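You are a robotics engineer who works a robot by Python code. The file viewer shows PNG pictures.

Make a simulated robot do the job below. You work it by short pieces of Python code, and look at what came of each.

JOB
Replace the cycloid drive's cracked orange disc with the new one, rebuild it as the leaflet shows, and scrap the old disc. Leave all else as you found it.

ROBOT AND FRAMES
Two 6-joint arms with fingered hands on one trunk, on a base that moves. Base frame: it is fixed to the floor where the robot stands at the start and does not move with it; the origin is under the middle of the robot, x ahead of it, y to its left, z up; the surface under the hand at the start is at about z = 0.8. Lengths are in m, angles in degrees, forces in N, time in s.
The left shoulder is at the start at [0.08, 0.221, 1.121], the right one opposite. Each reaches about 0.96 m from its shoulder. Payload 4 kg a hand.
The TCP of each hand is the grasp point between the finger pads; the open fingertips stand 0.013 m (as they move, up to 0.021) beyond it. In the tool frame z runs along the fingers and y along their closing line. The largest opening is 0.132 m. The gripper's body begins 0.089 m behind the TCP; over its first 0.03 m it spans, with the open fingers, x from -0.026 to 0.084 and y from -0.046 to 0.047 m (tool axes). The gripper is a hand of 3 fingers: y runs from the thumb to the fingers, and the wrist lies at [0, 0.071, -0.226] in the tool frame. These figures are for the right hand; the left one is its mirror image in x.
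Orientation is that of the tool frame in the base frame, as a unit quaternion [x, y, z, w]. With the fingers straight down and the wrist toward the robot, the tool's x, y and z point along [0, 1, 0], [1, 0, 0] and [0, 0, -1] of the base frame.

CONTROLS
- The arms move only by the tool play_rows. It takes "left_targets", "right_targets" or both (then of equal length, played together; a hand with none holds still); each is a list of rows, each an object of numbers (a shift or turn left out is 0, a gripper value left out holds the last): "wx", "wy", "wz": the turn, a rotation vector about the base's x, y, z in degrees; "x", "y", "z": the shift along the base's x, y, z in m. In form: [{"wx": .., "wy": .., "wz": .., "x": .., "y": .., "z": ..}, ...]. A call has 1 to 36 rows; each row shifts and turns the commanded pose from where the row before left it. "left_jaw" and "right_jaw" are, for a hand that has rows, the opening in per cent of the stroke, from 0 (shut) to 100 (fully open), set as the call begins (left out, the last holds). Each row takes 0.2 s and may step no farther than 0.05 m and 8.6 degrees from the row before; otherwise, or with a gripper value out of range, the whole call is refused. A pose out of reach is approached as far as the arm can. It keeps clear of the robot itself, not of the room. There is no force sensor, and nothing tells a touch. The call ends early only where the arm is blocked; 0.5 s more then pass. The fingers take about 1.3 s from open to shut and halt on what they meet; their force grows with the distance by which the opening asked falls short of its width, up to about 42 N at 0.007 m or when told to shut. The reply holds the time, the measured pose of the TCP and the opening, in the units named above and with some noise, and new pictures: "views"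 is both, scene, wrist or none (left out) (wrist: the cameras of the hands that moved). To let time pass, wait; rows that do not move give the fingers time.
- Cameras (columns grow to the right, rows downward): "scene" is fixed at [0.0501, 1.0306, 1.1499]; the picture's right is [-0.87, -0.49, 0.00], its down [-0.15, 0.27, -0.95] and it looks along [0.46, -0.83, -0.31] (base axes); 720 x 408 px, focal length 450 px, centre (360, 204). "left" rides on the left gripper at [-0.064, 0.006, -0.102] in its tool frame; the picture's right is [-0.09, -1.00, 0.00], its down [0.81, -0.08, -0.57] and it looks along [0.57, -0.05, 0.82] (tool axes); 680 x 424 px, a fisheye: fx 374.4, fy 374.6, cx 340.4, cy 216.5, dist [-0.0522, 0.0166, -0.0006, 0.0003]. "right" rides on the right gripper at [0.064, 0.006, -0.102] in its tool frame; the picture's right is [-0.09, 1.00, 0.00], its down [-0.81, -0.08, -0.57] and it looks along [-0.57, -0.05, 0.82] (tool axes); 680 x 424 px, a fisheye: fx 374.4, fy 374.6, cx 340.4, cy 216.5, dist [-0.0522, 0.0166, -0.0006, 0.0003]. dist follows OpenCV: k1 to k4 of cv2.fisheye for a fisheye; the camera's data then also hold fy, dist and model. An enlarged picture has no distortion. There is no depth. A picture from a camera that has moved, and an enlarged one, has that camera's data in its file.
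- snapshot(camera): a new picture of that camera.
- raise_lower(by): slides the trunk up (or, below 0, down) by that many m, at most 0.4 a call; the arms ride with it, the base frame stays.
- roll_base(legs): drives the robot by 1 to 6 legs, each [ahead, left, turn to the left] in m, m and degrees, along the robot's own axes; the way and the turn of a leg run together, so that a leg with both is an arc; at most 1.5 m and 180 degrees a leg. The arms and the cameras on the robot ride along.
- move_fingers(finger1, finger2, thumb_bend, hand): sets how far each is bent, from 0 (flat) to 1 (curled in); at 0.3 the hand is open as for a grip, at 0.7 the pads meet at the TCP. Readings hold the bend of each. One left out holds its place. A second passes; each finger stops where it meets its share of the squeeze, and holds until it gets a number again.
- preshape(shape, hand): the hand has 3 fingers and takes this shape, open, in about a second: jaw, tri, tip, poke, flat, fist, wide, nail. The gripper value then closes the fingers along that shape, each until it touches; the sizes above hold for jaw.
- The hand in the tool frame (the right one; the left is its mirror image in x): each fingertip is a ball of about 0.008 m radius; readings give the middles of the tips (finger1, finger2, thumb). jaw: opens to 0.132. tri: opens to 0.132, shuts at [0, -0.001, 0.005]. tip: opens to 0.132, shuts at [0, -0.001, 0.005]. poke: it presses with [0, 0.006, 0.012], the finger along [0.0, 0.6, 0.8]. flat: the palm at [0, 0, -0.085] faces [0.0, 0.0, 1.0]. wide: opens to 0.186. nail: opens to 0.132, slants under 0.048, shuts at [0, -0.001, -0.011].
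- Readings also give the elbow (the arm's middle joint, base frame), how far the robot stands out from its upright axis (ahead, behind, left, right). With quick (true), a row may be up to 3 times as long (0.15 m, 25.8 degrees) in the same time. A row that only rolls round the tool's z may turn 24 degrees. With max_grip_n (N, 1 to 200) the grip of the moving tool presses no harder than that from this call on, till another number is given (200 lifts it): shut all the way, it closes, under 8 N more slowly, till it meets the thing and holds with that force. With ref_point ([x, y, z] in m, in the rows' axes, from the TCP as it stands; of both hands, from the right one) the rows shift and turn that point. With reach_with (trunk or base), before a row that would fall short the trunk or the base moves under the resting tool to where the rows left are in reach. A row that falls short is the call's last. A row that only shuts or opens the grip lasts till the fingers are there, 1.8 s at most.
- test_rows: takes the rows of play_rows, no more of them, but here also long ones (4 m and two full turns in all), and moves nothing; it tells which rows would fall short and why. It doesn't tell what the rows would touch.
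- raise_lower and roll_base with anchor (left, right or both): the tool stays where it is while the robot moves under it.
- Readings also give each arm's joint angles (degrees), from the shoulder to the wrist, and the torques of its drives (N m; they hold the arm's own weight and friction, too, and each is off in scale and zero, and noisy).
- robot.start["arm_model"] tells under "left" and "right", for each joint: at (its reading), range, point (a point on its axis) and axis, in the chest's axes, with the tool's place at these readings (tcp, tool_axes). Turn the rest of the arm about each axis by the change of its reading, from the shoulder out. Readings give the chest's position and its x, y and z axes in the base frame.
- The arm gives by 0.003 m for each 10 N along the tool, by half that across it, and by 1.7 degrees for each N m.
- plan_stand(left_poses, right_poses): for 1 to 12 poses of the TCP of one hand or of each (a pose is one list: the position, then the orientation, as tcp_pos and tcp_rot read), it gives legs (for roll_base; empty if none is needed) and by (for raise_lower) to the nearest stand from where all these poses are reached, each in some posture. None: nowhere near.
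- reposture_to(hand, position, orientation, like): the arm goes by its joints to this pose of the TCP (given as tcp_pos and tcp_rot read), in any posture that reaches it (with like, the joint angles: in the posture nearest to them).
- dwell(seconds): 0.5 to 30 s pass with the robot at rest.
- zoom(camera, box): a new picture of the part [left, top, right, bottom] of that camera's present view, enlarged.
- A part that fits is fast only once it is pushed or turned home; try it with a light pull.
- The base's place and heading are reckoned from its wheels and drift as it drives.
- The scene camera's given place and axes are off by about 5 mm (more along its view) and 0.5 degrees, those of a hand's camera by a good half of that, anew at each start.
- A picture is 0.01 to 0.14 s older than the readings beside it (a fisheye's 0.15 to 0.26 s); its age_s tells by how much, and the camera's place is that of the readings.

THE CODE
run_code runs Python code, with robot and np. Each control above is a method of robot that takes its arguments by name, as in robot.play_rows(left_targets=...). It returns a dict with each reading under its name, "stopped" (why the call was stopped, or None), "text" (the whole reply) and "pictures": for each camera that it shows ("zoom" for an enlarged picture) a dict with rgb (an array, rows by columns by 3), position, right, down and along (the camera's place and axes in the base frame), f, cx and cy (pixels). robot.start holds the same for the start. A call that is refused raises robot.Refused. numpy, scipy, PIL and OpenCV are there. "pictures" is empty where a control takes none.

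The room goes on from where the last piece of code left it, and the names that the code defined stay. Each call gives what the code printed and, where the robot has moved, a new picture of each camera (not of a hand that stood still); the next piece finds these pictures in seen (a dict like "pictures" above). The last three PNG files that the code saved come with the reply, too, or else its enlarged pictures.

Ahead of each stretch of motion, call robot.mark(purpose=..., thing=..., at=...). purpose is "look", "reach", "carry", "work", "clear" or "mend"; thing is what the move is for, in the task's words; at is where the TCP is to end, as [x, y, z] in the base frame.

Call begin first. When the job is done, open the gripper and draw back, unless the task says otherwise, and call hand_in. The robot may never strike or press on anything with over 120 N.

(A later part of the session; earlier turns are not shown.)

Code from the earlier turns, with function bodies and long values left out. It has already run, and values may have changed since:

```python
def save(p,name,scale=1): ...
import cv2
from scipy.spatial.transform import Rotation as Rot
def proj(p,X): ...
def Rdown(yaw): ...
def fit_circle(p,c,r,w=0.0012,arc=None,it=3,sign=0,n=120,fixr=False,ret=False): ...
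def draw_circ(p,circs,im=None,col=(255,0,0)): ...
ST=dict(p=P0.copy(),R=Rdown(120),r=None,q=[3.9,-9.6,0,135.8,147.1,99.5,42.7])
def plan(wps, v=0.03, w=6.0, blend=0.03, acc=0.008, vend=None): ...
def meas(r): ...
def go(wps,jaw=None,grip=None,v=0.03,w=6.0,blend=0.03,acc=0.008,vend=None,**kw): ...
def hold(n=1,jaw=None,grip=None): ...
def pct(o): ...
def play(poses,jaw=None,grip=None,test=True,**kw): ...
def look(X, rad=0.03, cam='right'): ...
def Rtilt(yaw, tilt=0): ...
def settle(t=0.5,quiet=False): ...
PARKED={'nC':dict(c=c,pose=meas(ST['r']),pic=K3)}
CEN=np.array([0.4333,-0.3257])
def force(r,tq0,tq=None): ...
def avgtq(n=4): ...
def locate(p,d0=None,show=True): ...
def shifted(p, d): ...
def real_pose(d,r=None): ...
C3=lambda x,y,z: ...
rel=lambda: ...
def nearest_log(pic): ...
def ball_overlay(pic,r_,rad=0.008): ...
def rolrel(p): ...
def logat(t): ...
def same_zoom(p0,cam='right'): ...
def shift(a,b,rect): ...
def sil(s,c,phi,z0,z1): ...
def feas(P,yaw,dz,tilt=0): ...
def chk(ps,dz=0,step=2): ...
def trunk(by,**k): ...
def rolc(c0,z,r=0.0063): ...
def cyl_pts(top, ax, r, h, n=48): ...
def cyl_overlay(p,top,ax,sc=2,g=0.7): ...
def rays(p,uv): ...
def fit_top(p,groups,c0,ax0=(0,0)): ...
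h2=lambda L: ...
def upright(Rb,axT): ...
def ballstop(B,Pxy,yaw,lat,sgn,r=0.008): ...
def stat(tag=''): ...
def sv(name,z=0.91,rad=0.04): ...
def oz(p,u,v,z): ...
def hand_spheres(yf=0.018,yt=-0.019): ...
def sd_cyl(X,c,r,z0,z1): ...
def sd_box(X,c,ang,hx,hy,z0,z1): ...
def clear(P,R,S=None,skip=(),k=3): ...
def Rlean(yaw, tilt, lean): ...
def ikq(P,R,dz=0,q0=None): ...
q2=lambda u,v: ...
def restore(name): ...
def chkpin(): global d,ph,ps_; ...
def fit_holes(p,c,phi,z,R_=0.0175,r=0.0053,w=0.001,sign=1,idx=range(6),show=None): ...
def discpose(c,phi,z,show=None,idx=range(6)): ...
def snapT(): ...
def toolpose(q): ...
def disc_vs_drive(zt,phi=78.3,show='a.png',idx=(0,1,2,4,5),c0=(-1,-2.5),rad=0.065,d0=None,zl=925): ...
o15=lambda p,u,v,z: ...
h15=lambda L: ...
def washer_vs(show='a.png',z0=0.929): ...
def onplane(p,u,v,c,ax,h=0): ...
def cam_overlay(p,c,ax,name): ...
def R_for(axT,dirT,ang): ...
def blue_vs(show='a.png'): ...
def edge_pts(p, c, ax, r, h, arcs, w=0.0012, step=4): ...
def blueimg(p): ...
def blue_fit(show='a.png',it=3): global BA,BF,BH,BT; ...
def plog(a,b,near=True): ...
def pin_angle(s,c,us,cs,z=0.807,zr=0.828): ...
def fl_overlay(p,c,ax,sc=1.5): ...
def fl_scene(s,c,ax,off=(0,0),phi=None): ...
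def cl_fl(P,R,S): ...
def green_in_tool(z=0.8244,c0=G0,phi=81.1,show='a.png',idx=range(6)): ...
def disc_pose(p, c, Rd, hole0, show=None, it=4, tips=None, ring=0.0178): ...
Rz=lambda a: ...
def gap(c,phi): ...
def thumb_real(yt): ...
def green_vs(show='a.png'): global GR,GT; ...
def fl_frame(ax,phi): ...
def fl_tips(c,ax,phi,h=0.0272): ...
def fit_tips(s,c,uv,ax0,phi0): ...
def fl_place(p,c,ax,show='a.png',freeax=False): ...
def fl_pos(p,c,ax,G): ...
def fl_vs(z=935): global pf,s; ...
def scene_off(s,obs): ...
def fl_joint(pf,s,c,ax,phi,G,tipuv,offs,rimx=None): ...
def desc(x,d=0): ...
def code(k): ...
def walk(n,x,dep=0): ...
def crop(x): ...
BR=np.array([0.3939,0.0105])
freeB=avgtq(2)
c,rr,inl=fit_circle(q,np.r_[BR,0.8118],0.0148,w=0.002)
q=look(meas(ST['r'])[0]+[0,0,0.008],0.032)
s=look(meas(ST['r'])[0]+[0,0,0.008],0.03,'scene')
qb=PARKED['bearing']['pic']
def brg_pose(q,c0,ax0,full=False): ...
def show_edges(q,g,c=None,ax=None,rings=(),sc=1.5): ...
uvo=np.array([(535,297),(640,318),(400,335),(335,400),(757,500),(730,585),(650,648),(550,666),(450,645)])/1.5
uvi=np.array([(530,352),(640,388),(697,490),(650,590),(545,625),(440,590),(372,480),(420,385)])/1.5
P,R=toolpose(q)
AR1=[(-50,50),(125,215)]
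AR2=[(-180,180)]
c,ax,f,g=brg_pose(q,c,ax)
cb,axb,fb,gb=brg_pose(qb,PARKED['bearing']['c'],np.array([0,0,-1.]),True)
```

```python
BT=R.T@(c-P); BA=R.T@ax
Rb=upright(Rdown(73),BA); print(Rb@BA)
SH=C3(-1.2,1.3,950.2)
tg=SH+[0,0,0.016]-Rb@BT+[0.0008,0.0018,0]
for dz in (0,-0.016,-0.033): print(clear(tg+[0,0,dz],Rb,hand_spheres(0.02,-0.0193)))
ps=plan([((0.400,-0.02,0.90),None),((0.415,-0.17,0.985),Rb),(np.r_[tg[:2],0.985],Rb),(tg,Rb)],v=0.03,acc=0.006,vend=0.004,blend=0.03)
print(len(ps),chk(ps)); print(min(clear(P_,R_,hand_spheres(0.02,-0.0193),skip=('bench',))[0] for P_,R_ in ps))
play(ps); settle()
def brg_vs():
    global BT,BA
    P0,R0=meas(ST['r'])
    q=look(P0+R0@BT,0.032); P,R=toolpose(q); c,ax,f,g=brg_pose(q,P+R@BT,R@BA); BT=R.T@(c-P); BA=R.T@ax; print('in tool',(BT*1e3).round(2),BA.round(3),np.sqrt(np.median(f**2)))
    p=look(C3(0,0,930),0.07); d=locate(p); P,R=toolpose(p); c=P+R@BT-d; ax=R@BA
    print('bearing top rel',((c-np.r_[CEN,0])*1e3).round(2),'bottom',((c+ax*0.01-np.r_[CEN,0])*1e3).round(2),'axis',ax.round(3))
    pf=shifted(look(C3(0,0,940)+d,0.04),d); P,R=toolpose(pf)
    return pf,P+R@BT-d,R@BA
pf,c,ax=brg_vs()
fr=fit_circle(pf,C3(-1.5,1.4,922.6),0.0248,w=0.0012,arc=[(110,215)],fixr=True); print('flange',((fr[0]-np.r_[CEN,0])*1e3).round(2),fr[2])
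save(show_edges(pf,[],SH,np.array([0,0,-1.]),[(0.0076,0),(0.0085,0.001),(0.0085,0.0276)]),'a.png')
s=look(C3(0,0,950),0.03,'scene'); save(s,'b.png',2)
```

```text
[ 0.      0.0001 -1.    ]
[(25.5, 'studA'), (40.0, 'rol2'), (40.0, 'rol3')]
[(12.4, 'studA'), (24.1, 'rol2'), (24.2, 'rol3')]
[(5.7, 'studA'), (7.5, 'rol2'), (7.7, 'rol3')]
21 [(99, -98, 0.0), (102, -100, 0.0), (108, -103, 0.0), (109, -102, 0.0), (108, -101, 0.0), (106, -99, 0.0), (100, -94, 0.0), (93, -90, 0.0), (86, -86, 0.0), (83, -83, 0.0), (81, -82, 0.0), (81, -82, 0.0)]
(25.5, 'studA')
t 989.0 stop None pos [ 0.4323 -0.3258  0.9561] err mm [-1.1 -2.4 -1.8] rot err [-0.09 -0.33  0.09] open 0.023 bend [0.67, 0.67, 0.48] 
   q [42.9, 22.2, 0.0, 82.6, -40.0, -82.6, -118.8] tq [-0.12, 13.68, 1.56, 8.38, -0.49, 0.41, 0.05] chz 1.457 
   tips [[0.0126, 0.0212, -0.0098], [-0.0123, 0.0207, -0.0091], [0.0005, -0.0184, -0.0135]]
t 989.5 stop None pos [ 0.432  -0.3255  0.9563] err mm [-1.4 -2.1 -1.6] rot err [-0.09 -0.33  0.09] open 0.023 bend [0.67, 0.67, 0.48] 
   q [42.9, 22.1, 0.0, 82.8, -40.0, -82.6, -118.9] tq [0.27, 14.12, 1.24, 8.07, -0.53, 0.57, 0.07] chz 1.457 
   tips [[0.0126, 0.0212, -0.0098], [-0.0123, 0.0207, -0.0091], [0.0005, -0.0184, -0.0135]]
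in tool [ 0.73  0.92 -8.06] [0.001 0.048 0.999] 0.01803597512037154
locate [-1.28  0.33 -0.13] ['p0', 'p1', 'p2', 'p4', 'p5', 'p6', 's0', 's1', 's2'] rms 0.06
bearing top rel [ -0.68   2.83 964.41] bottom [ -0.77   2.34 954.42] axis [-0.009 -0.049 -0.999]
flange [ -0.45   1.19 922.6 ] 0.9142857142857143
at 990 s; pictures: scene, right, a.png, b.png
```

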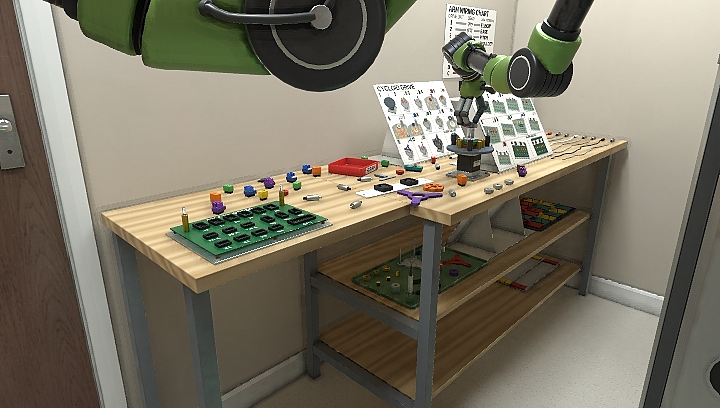

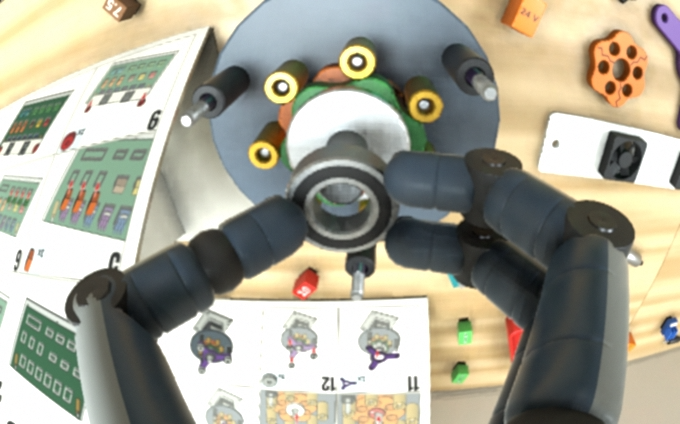

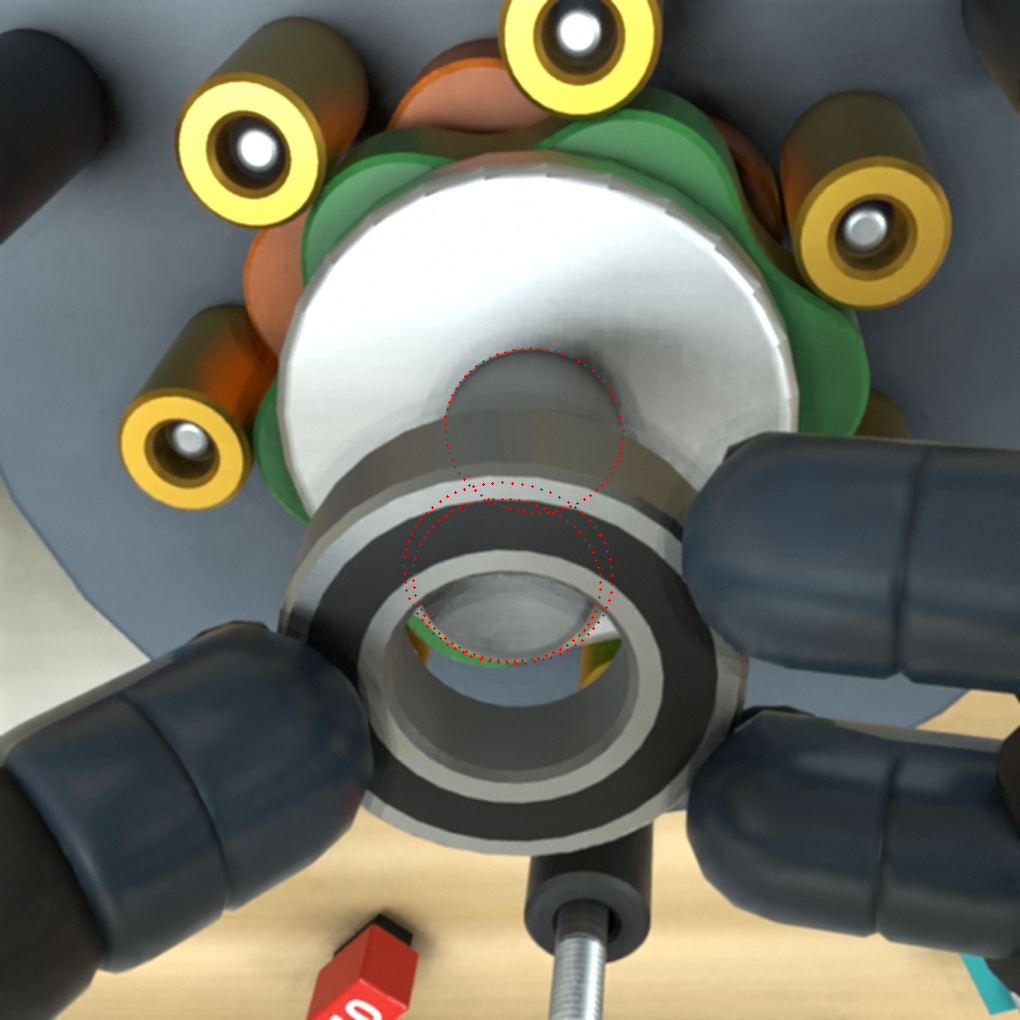

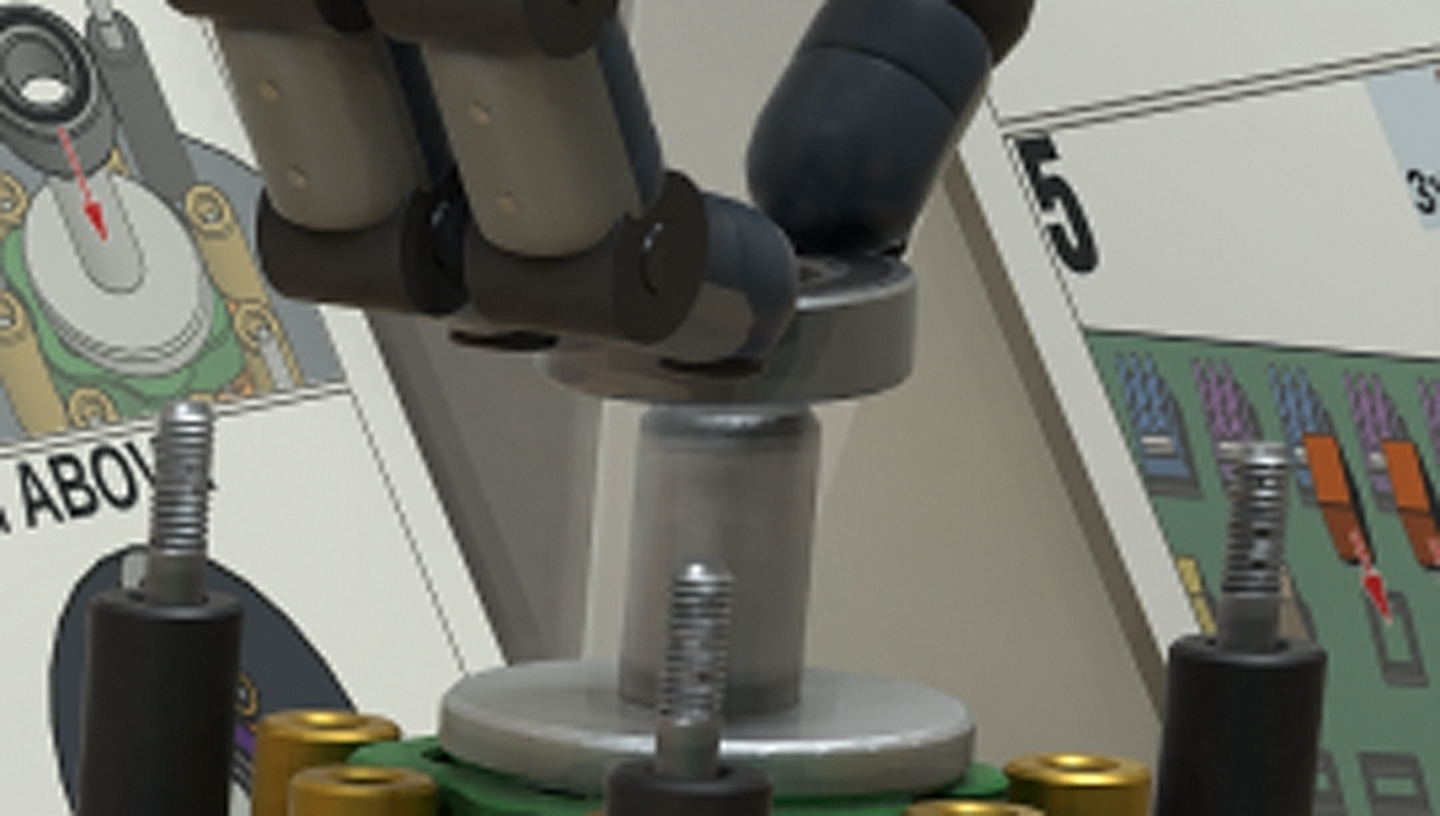

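```python
P0,R0=meas(ST['r'])
dR=Rot.from_rotvec(np.cross(ax,[0,0,-1.])).as_matrix()
cb=c+ax*0.01; piv=ST['p']+ST['R']@(BT+BA*0.01)
shift=np.r_[(SH-cb)[:2],-0.002]
P1=piv+shift+dR@(ST['p']-piv)
go([(P1,dR@ST['R'])],v=0.003,w=1.5,acc=0.002); settle()
pf,c,ax=brg_vs(); freeD=avgtq(2)
```

```text
t 990.6 stop None pos [ 0.4315 -0.3257  0.9539] err mm [-1.5 -1.2 -1.9] rot err [-0.03 -0.22  0.08] open 0.0235 bend [0.68, 0.68, 0.48] 
   q [44.1, 23.2, 0.0, 81.5, -37.1, -83.4, -120.1] tq [0.57, 14.92, 1.64, 7.87, -0.47, 0.58, 0.08] chz 1.457 
   tips [[0.0119, 0.0197, -0.0106], [-0.0117, 0.0204, -0.0109], [0.0006, -0.0193, -0.0128]]
t 991.1 stop None pos [ 0.4314 -0.3258  0.954 ] err mm [-1.6 -1.3 -1.8] rot err [-0.03 -0.22  0.08] open 0.0235 bend [0.68, 0.68, 0.48] 
   q [44.1, 23.1, 0.0, 81.5, -37.2, -83.3, -120.1] tq [0.0, 14.04, 1.44, 8.48, -0.48, 0.49, 0.09] chz 1.457 
   tips [[0.0119, 0.0197, -0.0106], [-0.0117, 0.0204, -0.0109], [0.0006, -0.0193, -0.0128]]
in tool [ 0.66 -0.05 -8.27] [-0.001  0.086  0.996] 0.01715243507711853
locate [0.04 0.58 1.86] ['p0', 'p1', 'p2', 'p5', 'p6', 's0', 's1', 's2'] rms 0.06
bearing top rel [ -1.36   0.73 962.1 ] bottom [ -1.22   1.07 952.11] axis [ 0.014  0.035 -0.999]
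at 992 s; pictures: scene, 2351_zoom.png, 2353_zoom.png, 2355_zoom.png
```

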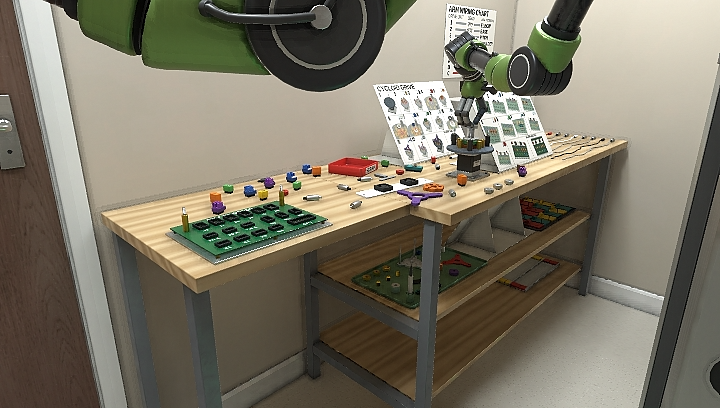

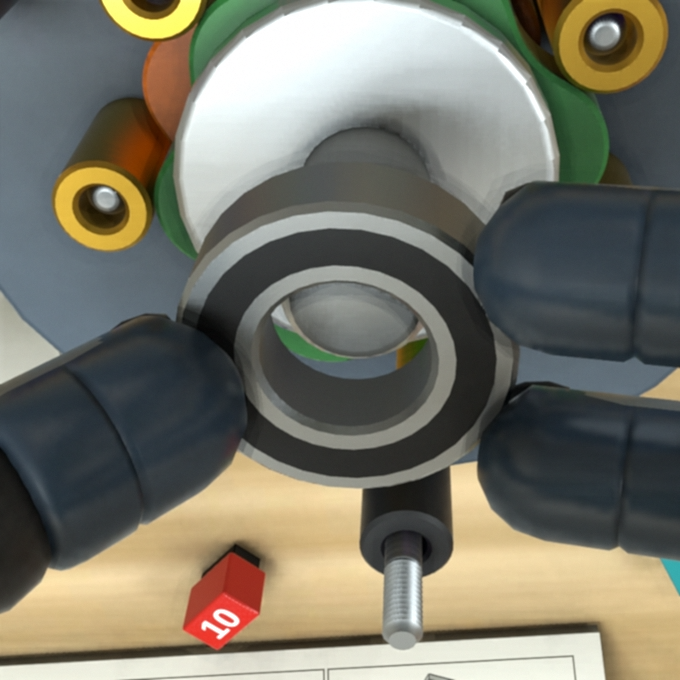

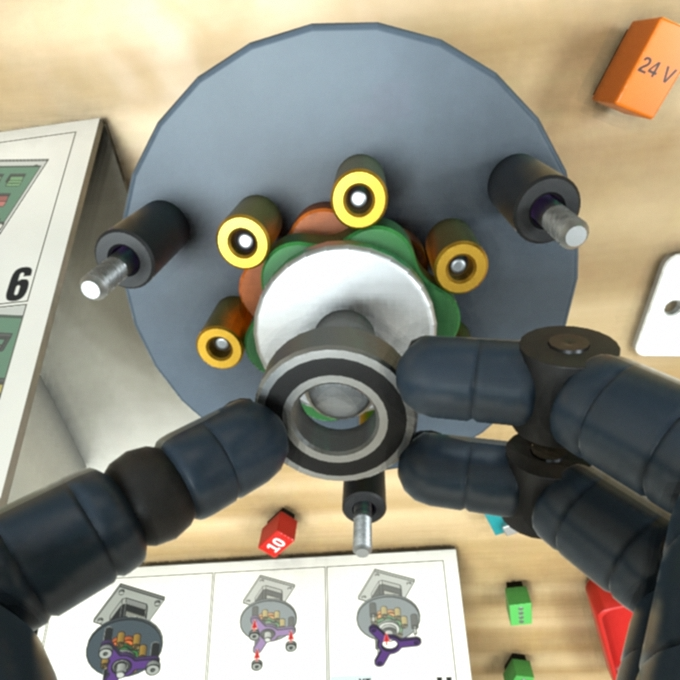

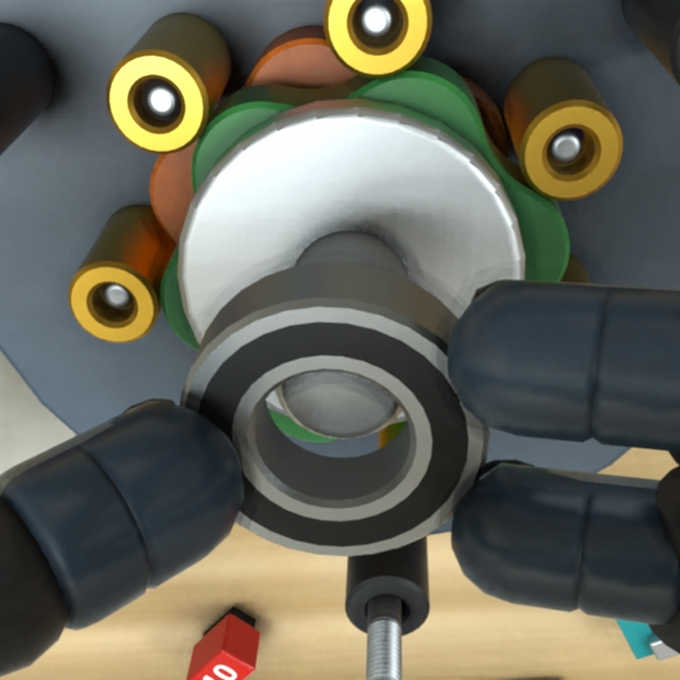

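```python
trunk(-0.012); print(force(ST['r'],freeD))
s=look(C3(0,0,940),0.035,'scene'); save(s,'b.png',2)
q=look(C3(0,0,945),0.04); save(q,'a.png',1.5)
```

```text
t 993.1 stop None pos [ 0.4311 -0.327   0.9431] err mm [-1.9 -2.5 -0.7] rot err [-0.05 -0.33  0.08] open 0.0235 bend [0.68, 0.68, 0.48] 
   q [44.1, 23.2, 0.0, 81.6, -37.1, -83.4, -120.2] tq [0.17, 14.22, 1.42, 7.63, -0.52, 0.62, 0.13] chz 1.4467 
   tips [[0.0119, 0.0197, -0.0106], [-0.0117, 0.0204, -0.0109], [0.0006, -0.0193, -0.0128]]
(array([-0.2,  1.2,  2. ]), array([-0.23,  0.26, -0.22, -0.05, -0.01,  0.01]))
at 993 s; pictures: scene, right, left, b.png, a.png
```

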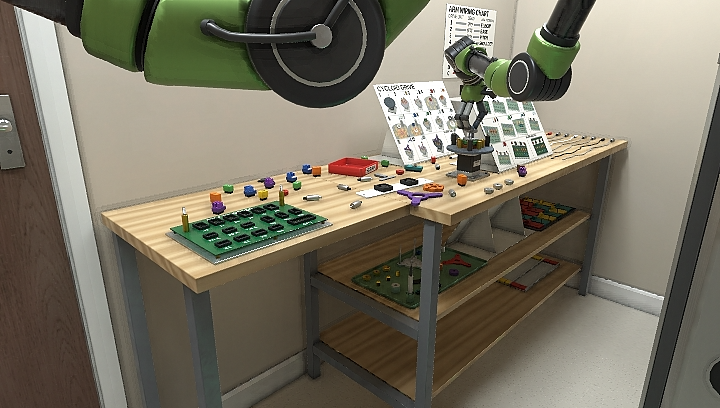

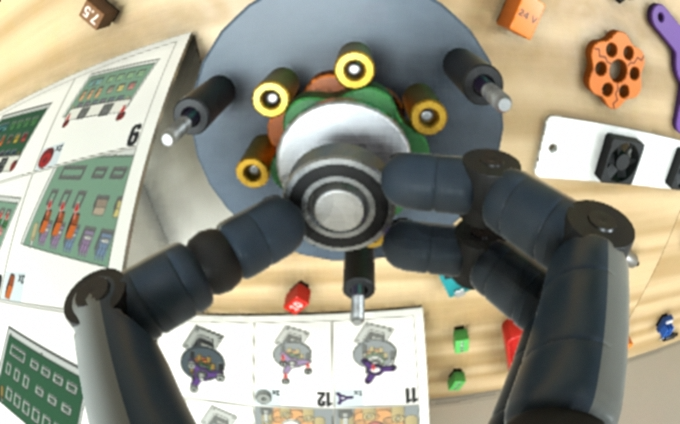

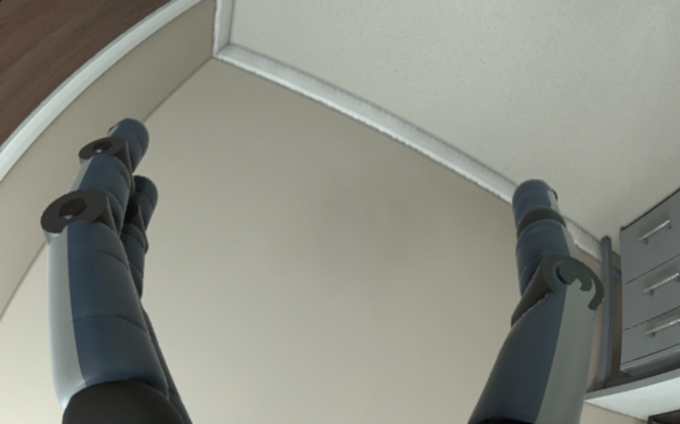

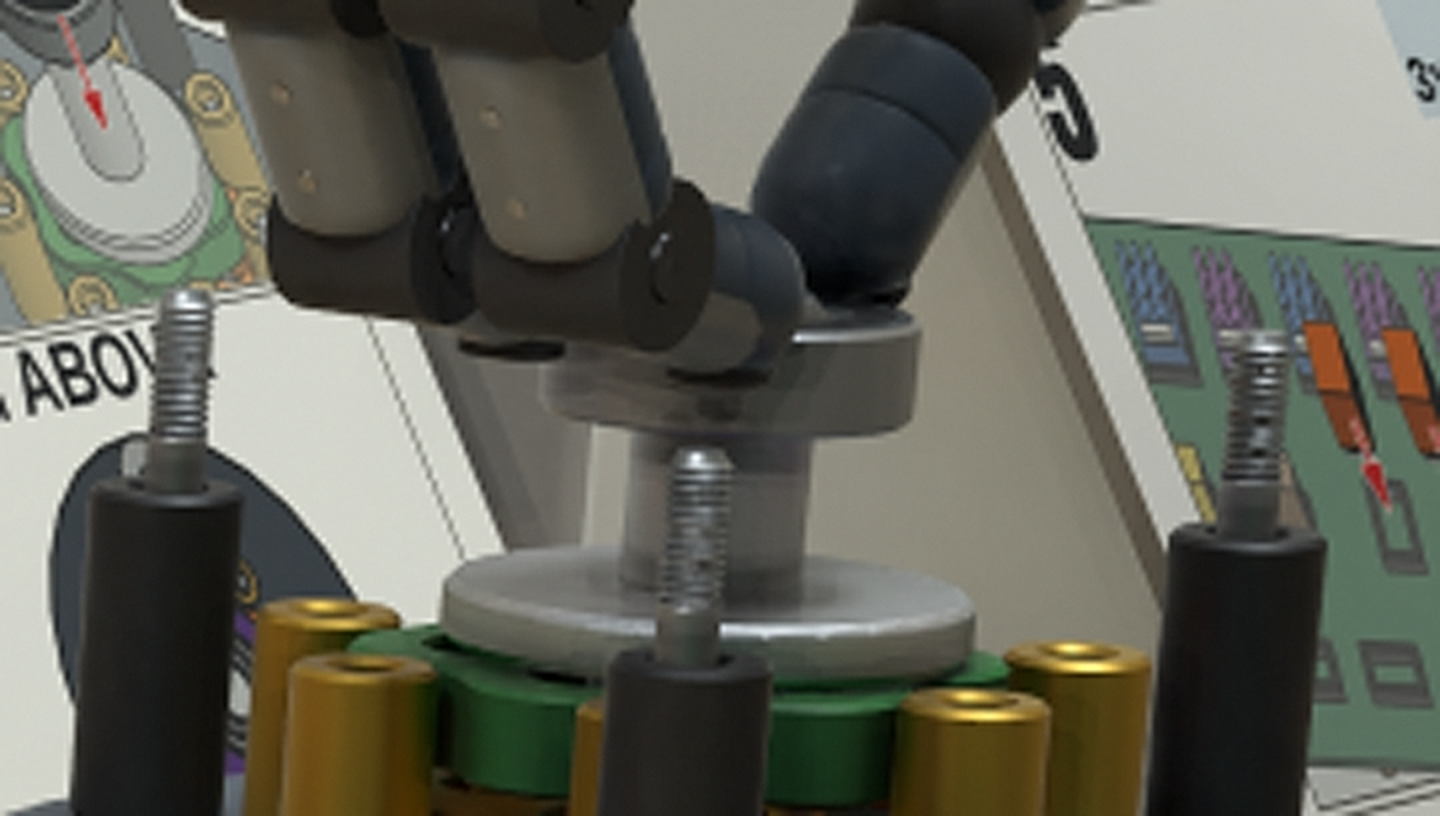

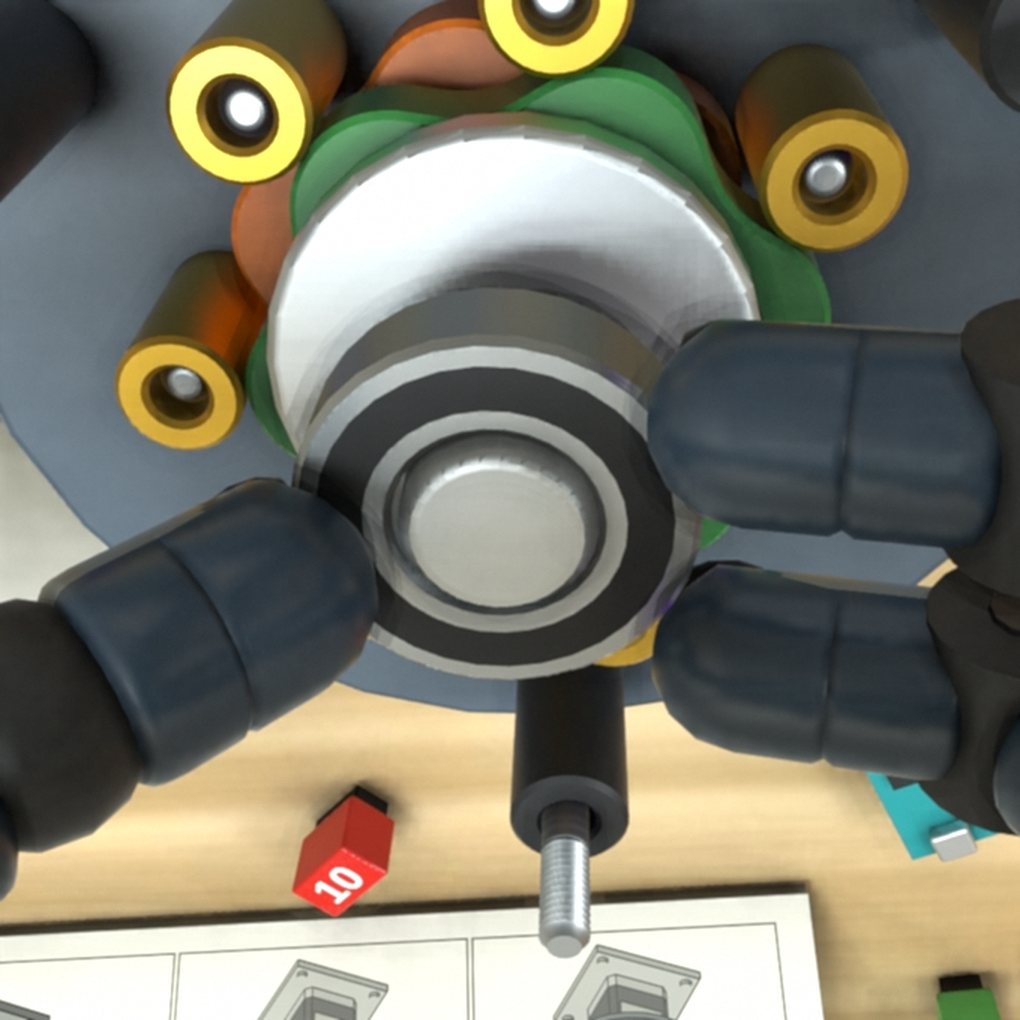

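```python
trunk(-0.0175); print(force(ST['r'],freeD))
s=look(C3(0,0,930),0.035,'scene'); save(s,'b.png',2)
q=look(C3(0,0,933),0.04); save(q,'a.png',1.5)
AR2=[(-100,100)]; AR1=[(-50,50)]
p=look(C3(0,0,930),0.07); d=locate(p); pf=shifted(p,d)
print([(np.round((x-np.r_[CEN,0])*1e3,2) if i==0 else round(x,4)) for i,x in enumerate(fit_circle(pf,C3(-1.2,1.2,950.2),0.0074,w=0.0015))])
```

```text
t 994.0 stop None pos [ 0.4314 -0.3265  0.926 ] err mm [-1.6 -2.  -0.3] rot err [-0.05 -0.33  0.08] open 0.0235 bend [0.68, 0.68, 0.48] 
   q [44.0, 23.2, 0.0, 81.6, -37.2, -83.4, -120.1] tq [-0.21, 12.57, 1.49, 7.1, -0.16, 0.42, 0.05] chz 1.4298 
   tips [[0.0119, 0.0197, -0.0106], [-0.0117, 0.0204, -0.0109], [0.0006, -0.0193, -0.0128]]
(array([-0.3,  0. ,  3.6]), array([-0.14, -0.1 , -0.  ,  0.  ,  0.04, -0.05]))
locate [-1.18  1.61  0.92] ['p0', 'p1', 'p2', 'p3', 'p4', 'p5', 'p6', 's0', 's1', 's2'] rms 0.06
[array([ -1.01,   1.07, 950.2 ]), 0.0074, 0.8667]
at 994 s; pictures: scene, right, left, b.png, a.png
```

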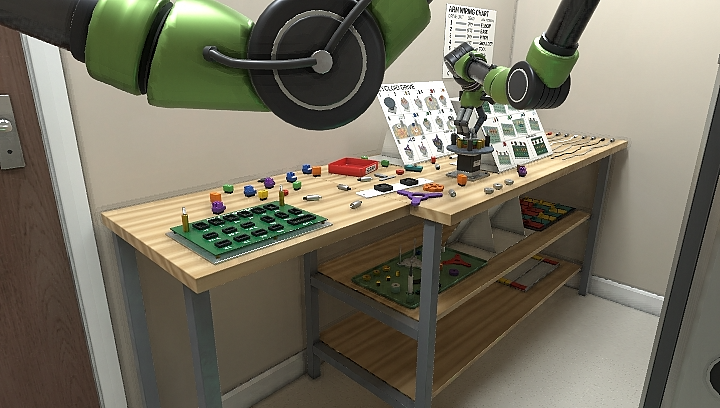

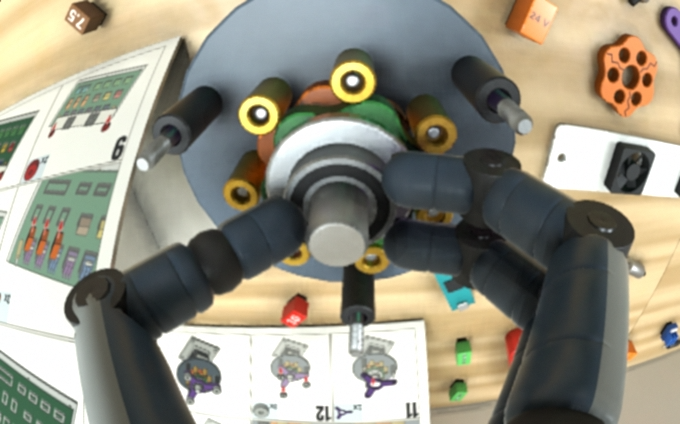

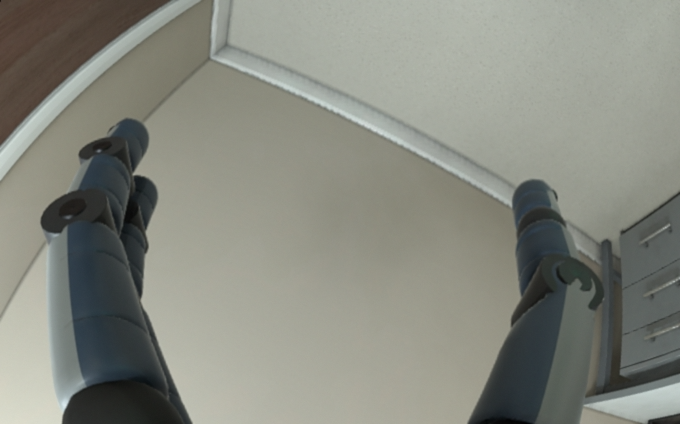

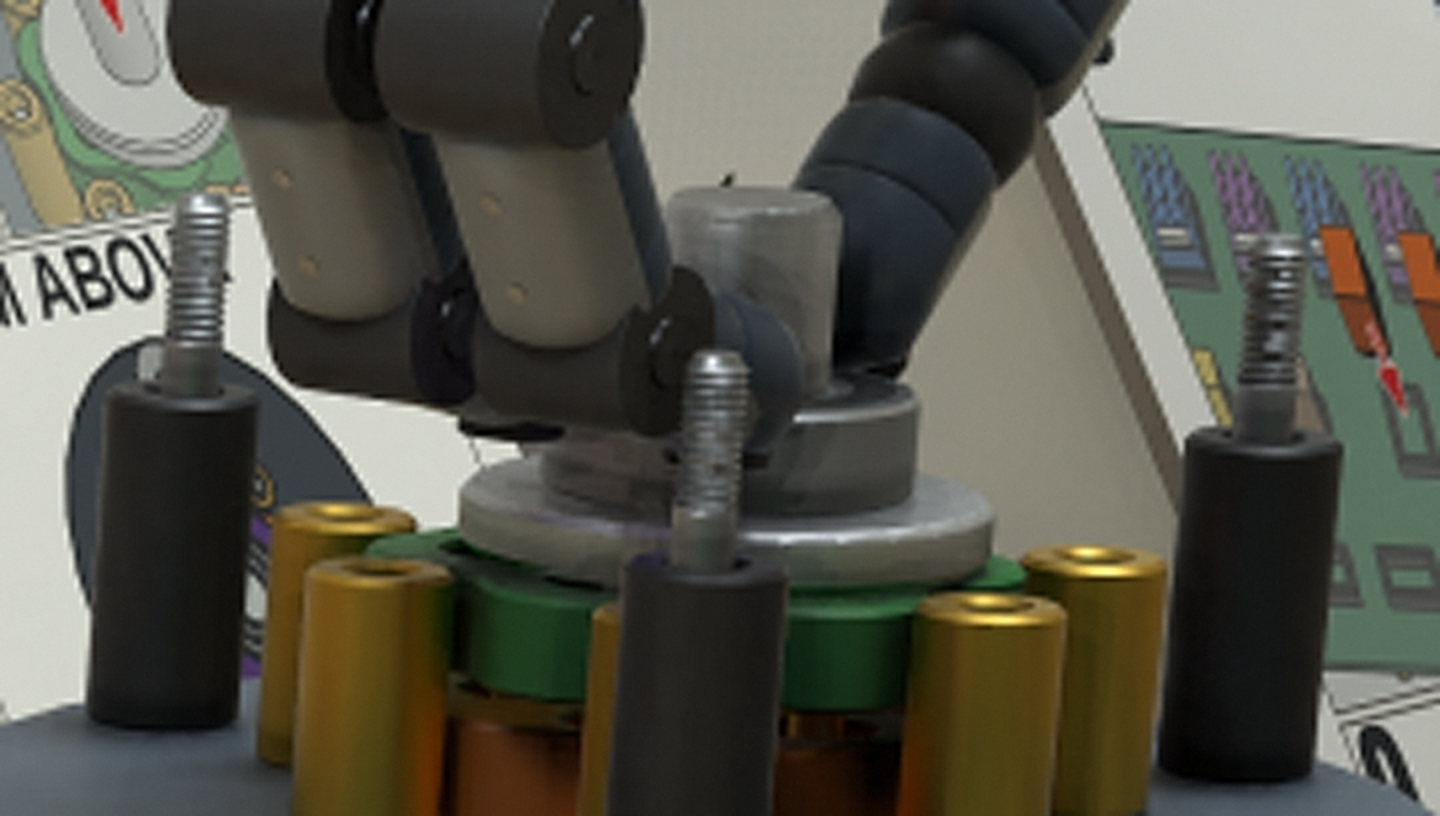

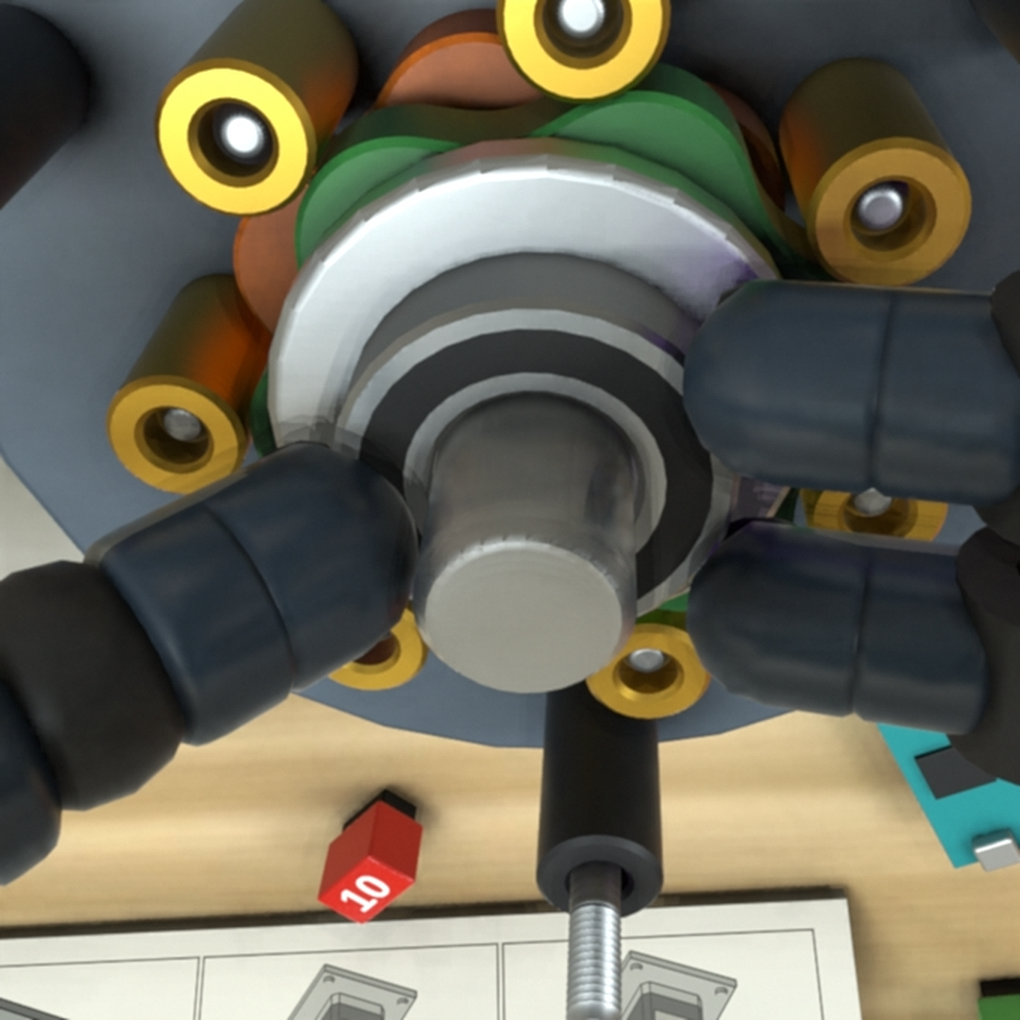

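```python
go([(ST['p']+[0.0017,-0.0016,0],None)],v=0.001,acc=0.001); settle(); print(force(ST['r'],freeD))
def shaft_xy():
    p=look(C3(0,0,930),0.07); d=locate(p); pf=shifted(p,d)
    c,r_,i_=fit_circle(pf,C3(0,0,950.2),0.0074,w=0.002); c,r_,i_=fit_circle(pf,c,0.0074,w=0.0007)
    print('shaft top',((c-np.r_[CEN,0])*1e3).round(2),round(r_,4),i_); return pf,c,r_
pf,c,r_=shaft_xy(); save(draw_circ(pf,[(c,r_)]),'a.png',1.5)
s=look(C3(0,0,925),0.04,'scene'); save(fl_scene(s,np.r_[CEN,0.9227],np.array([0,0,-1.])),'b.png')
```

```text
t 995.1 stop None pos [ 0.433  -0.327   0.9257] err mm [-1.7 -0.9 -0.6] rot err [ 0.06 -0.35 -0.03] open 0.0239 bend [0.68, 0.69, 0.48] 
   q [44.1, 23.6, 0.0, 80.9, -37.2, -83.2, -120.0] tq [0.1, 13.44, 1.5, 6.45, -0.27, 0.62, 0.18] chz 1.4299 
   tips [[0.0119, 0.0197, -0.0106], [-0.0117, 0.0204, -0.0109], [0.0006, -0.0193, -0.0128]]
t 995.6 stop None pos [ 0.4331 -0.3271  0.9255] err mm [-1.6 -1.  -0.8] rot err [ 0.05 -0.47 -0.03] open 0.0238 bend [0.69, 0.69, 0.48] 
   q [44.1, 23.6, 0.0, 80.9, -37.2, -83.2, -120.0] tq [0.1, 13.29, 1.46, 6.99, -0.35, 0.54, 0.13] chz 1.4298 
   tips [[0.0119, 0.0197, -0.0106], [-0.0123, 0.0191, -0.0111], [0.0006, -0.0193, -0.0128]]
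(array([-0.3,  1.1,  3.7]), array([-0.19,  0.29, -0.22, -0.04, -0.01,  0.  ]))
locate [-0.54  0.86  0.43] ['p0', 'p1', 'p2', 'p4', 'p5', 'p6', 's0', 's1', 's2'] rms 0.05
shaft top [ -0.21  -1.59 950.2 ] 0.0074 0.8166666666666667
at 996 s; pictures: scene, a.png, b.png
```

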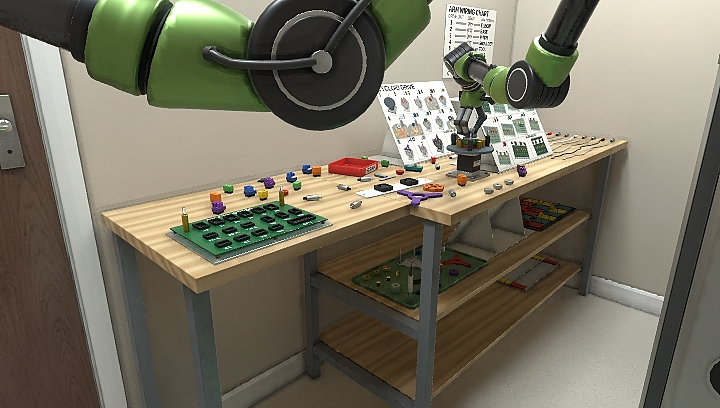

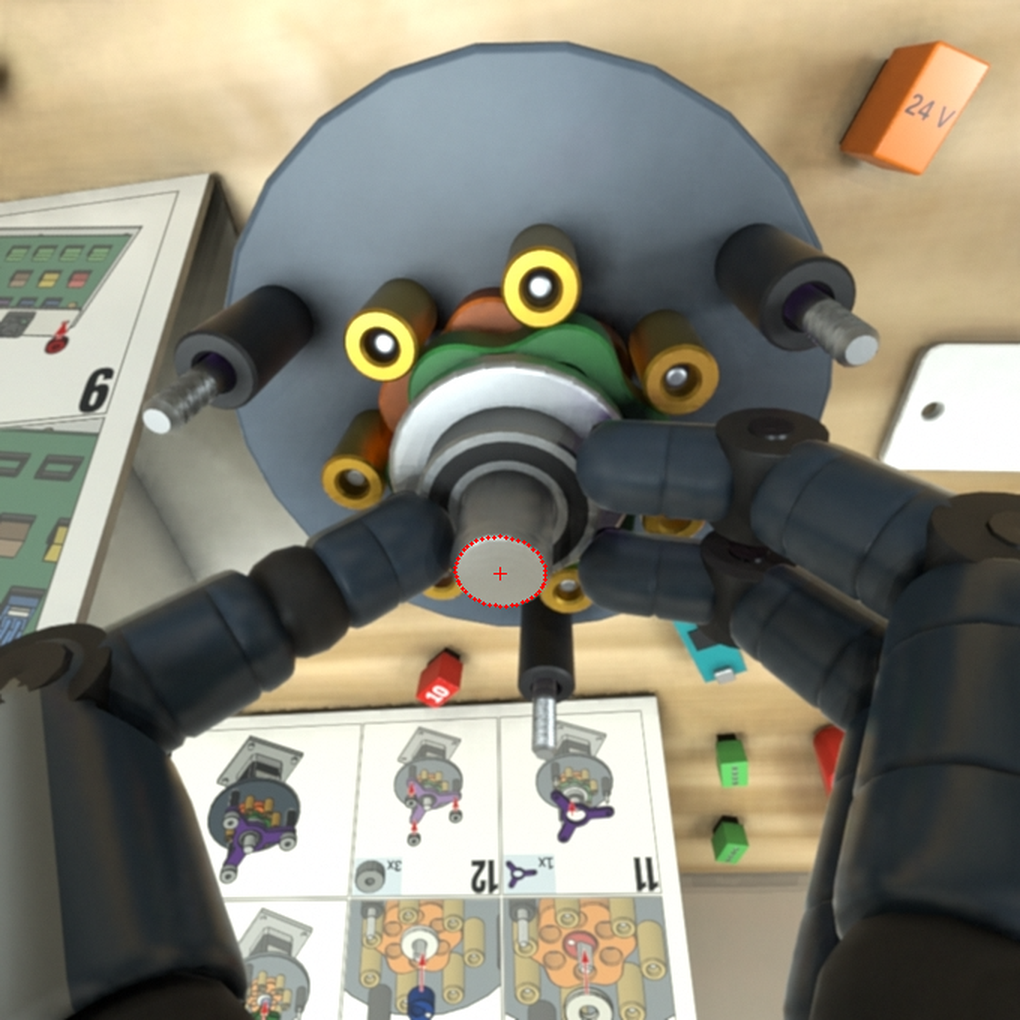

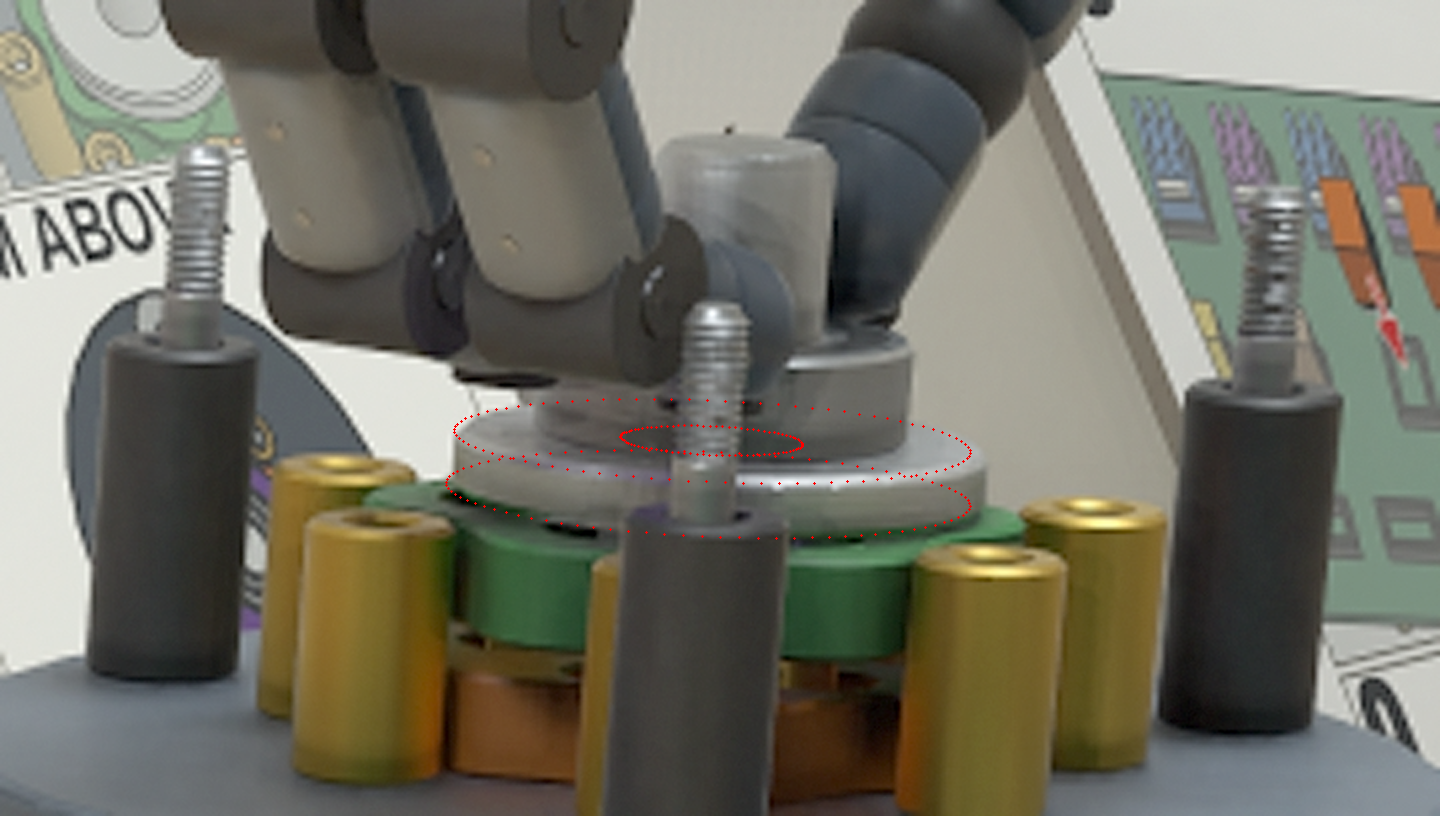

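```python
P,R=meas(ST['r']); print(clear(P,R,hand_spheres(0.0262,-0.0265)))
robot.mark(purpose='clear',thing='bearing',at=[CEN[0],CEN[1],0.975])
hold(1,jaw=pct(0.036))
P=ST['p'].copy()
ps=plan([(P+[0,0,0.035],None),(P+[0.001,0.008,0.056],Rtilt(85,0))],v=0.014,w=7,acc=0.004,blend=0.012)
print([clear(P_,R_,hand_spheres(0.0262,-0.0265),k=1) for P_,R_ in ps])
play(ps); settle()
pf,c,r_=shaft_xy()
q=look(C3(0,0,933),0.045); save(q,'a.png',1.5)
AR1=[(-100,100)]; AR2=[(-100,100)]
cb,axb,fb,gb=brg_pose(pf,np.r_[c[:2],0.9327],np.array([0,0,-1.])); print('bearing',((cb-np.r_[CEN,0])*1e3).round(2),axb.round(3))
s=look(C3(0,0,925),0.04,'scene'); save(fl_scene(s,np.r_[CEN,0.9227],np.array([0,0,-1.])),'b.png')
```

```text
[(6.2, 'studA'), (8.4, 'rol2'), (8.4, 'rol3')]
t 996.7 stop None pos [ 0.4319 -0.3282  0.9262] err mm [-2.8 -2.1 -0.1] rot err [ 0.06 -0.35 -0.03] open 0.0362 bend [0.64, 0.64, 0.48] 
   q [44.1, 23.5, 0.0, 81.0, -37.2, -83.2, -120.0] tq [-0.14, 14.01, 1.25, 8.57, -0.4, 0.35, 0.0] chz 1.4298 
   tips [[0.0116, 0.0246, -0.0112], [-0.0119, 0.0262, -0.0115], [0.0004, -0.0274, -0.0117]]
[[(7.9, 'studA')], [(10.2, 'studA')], [(16.3, 'studA')], [(25.2, 'studA')], [(33.0, 'studA')], [(38.4, 'studA')], [(42.1, 'studA')], [(43.7, 'studA')]]
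t 998.7 stop None pos [ 0.4343 -0.3191  0.9816] err mm [-1.4 -1.  -0.7] rot err [-0.01 -0.23 -0.27] open 0.0364 bend [0.64, 0.64, 0.48] 
   q [45.4, 23.7, 0.0, 90.9, -29.1, -86.4, -135.9] tq [0.61, 14.57, 1.46, 8.17, -0.29, 0.5, 0.02] chz 1.4298 
   tips [[0.0116, 0.0254, -0.0113], [-0.0119, 0.0262, -0.0115], [0.0004, -0.0274, -0.0117]]
t 999.2 stop None pos [ 0.4342 -0.3191  0.9815] err mm [-1.5 -1.  -0.8] rot err [-0.01 -0.23 -0.27] open 0.0364 bend [0.64, 0.64, 0.48] 
   q [45.5, 23.7, 0.0, 90.9, -29.0, -86.4, -135.9] tq [-0.15, 14.43, 1.26, 7.41, -0.35, 0.55, 0.1] chz 1.4298 
   tips [[0.0116, 0.0254, -0.0113], [-0.0119, 0.0262, -0.0115], [0.0004, -0.0274, -0.0117]]
locate [-1.44  0.72  0.09] ['p0', 'p1', 'p2', 'p3', 'p4', 'p5', 'p6', 's0', 's1', 's2'] rms 0.10
shaft top [  0.38  -0.97 950.2 ] 0.0078 0.6833333333333333
bearing [ -3.62   0.02 940.28] [ 0.432  0.248 -0.867]
at 999 s; pictures: scene, right, a.png, b.png
```

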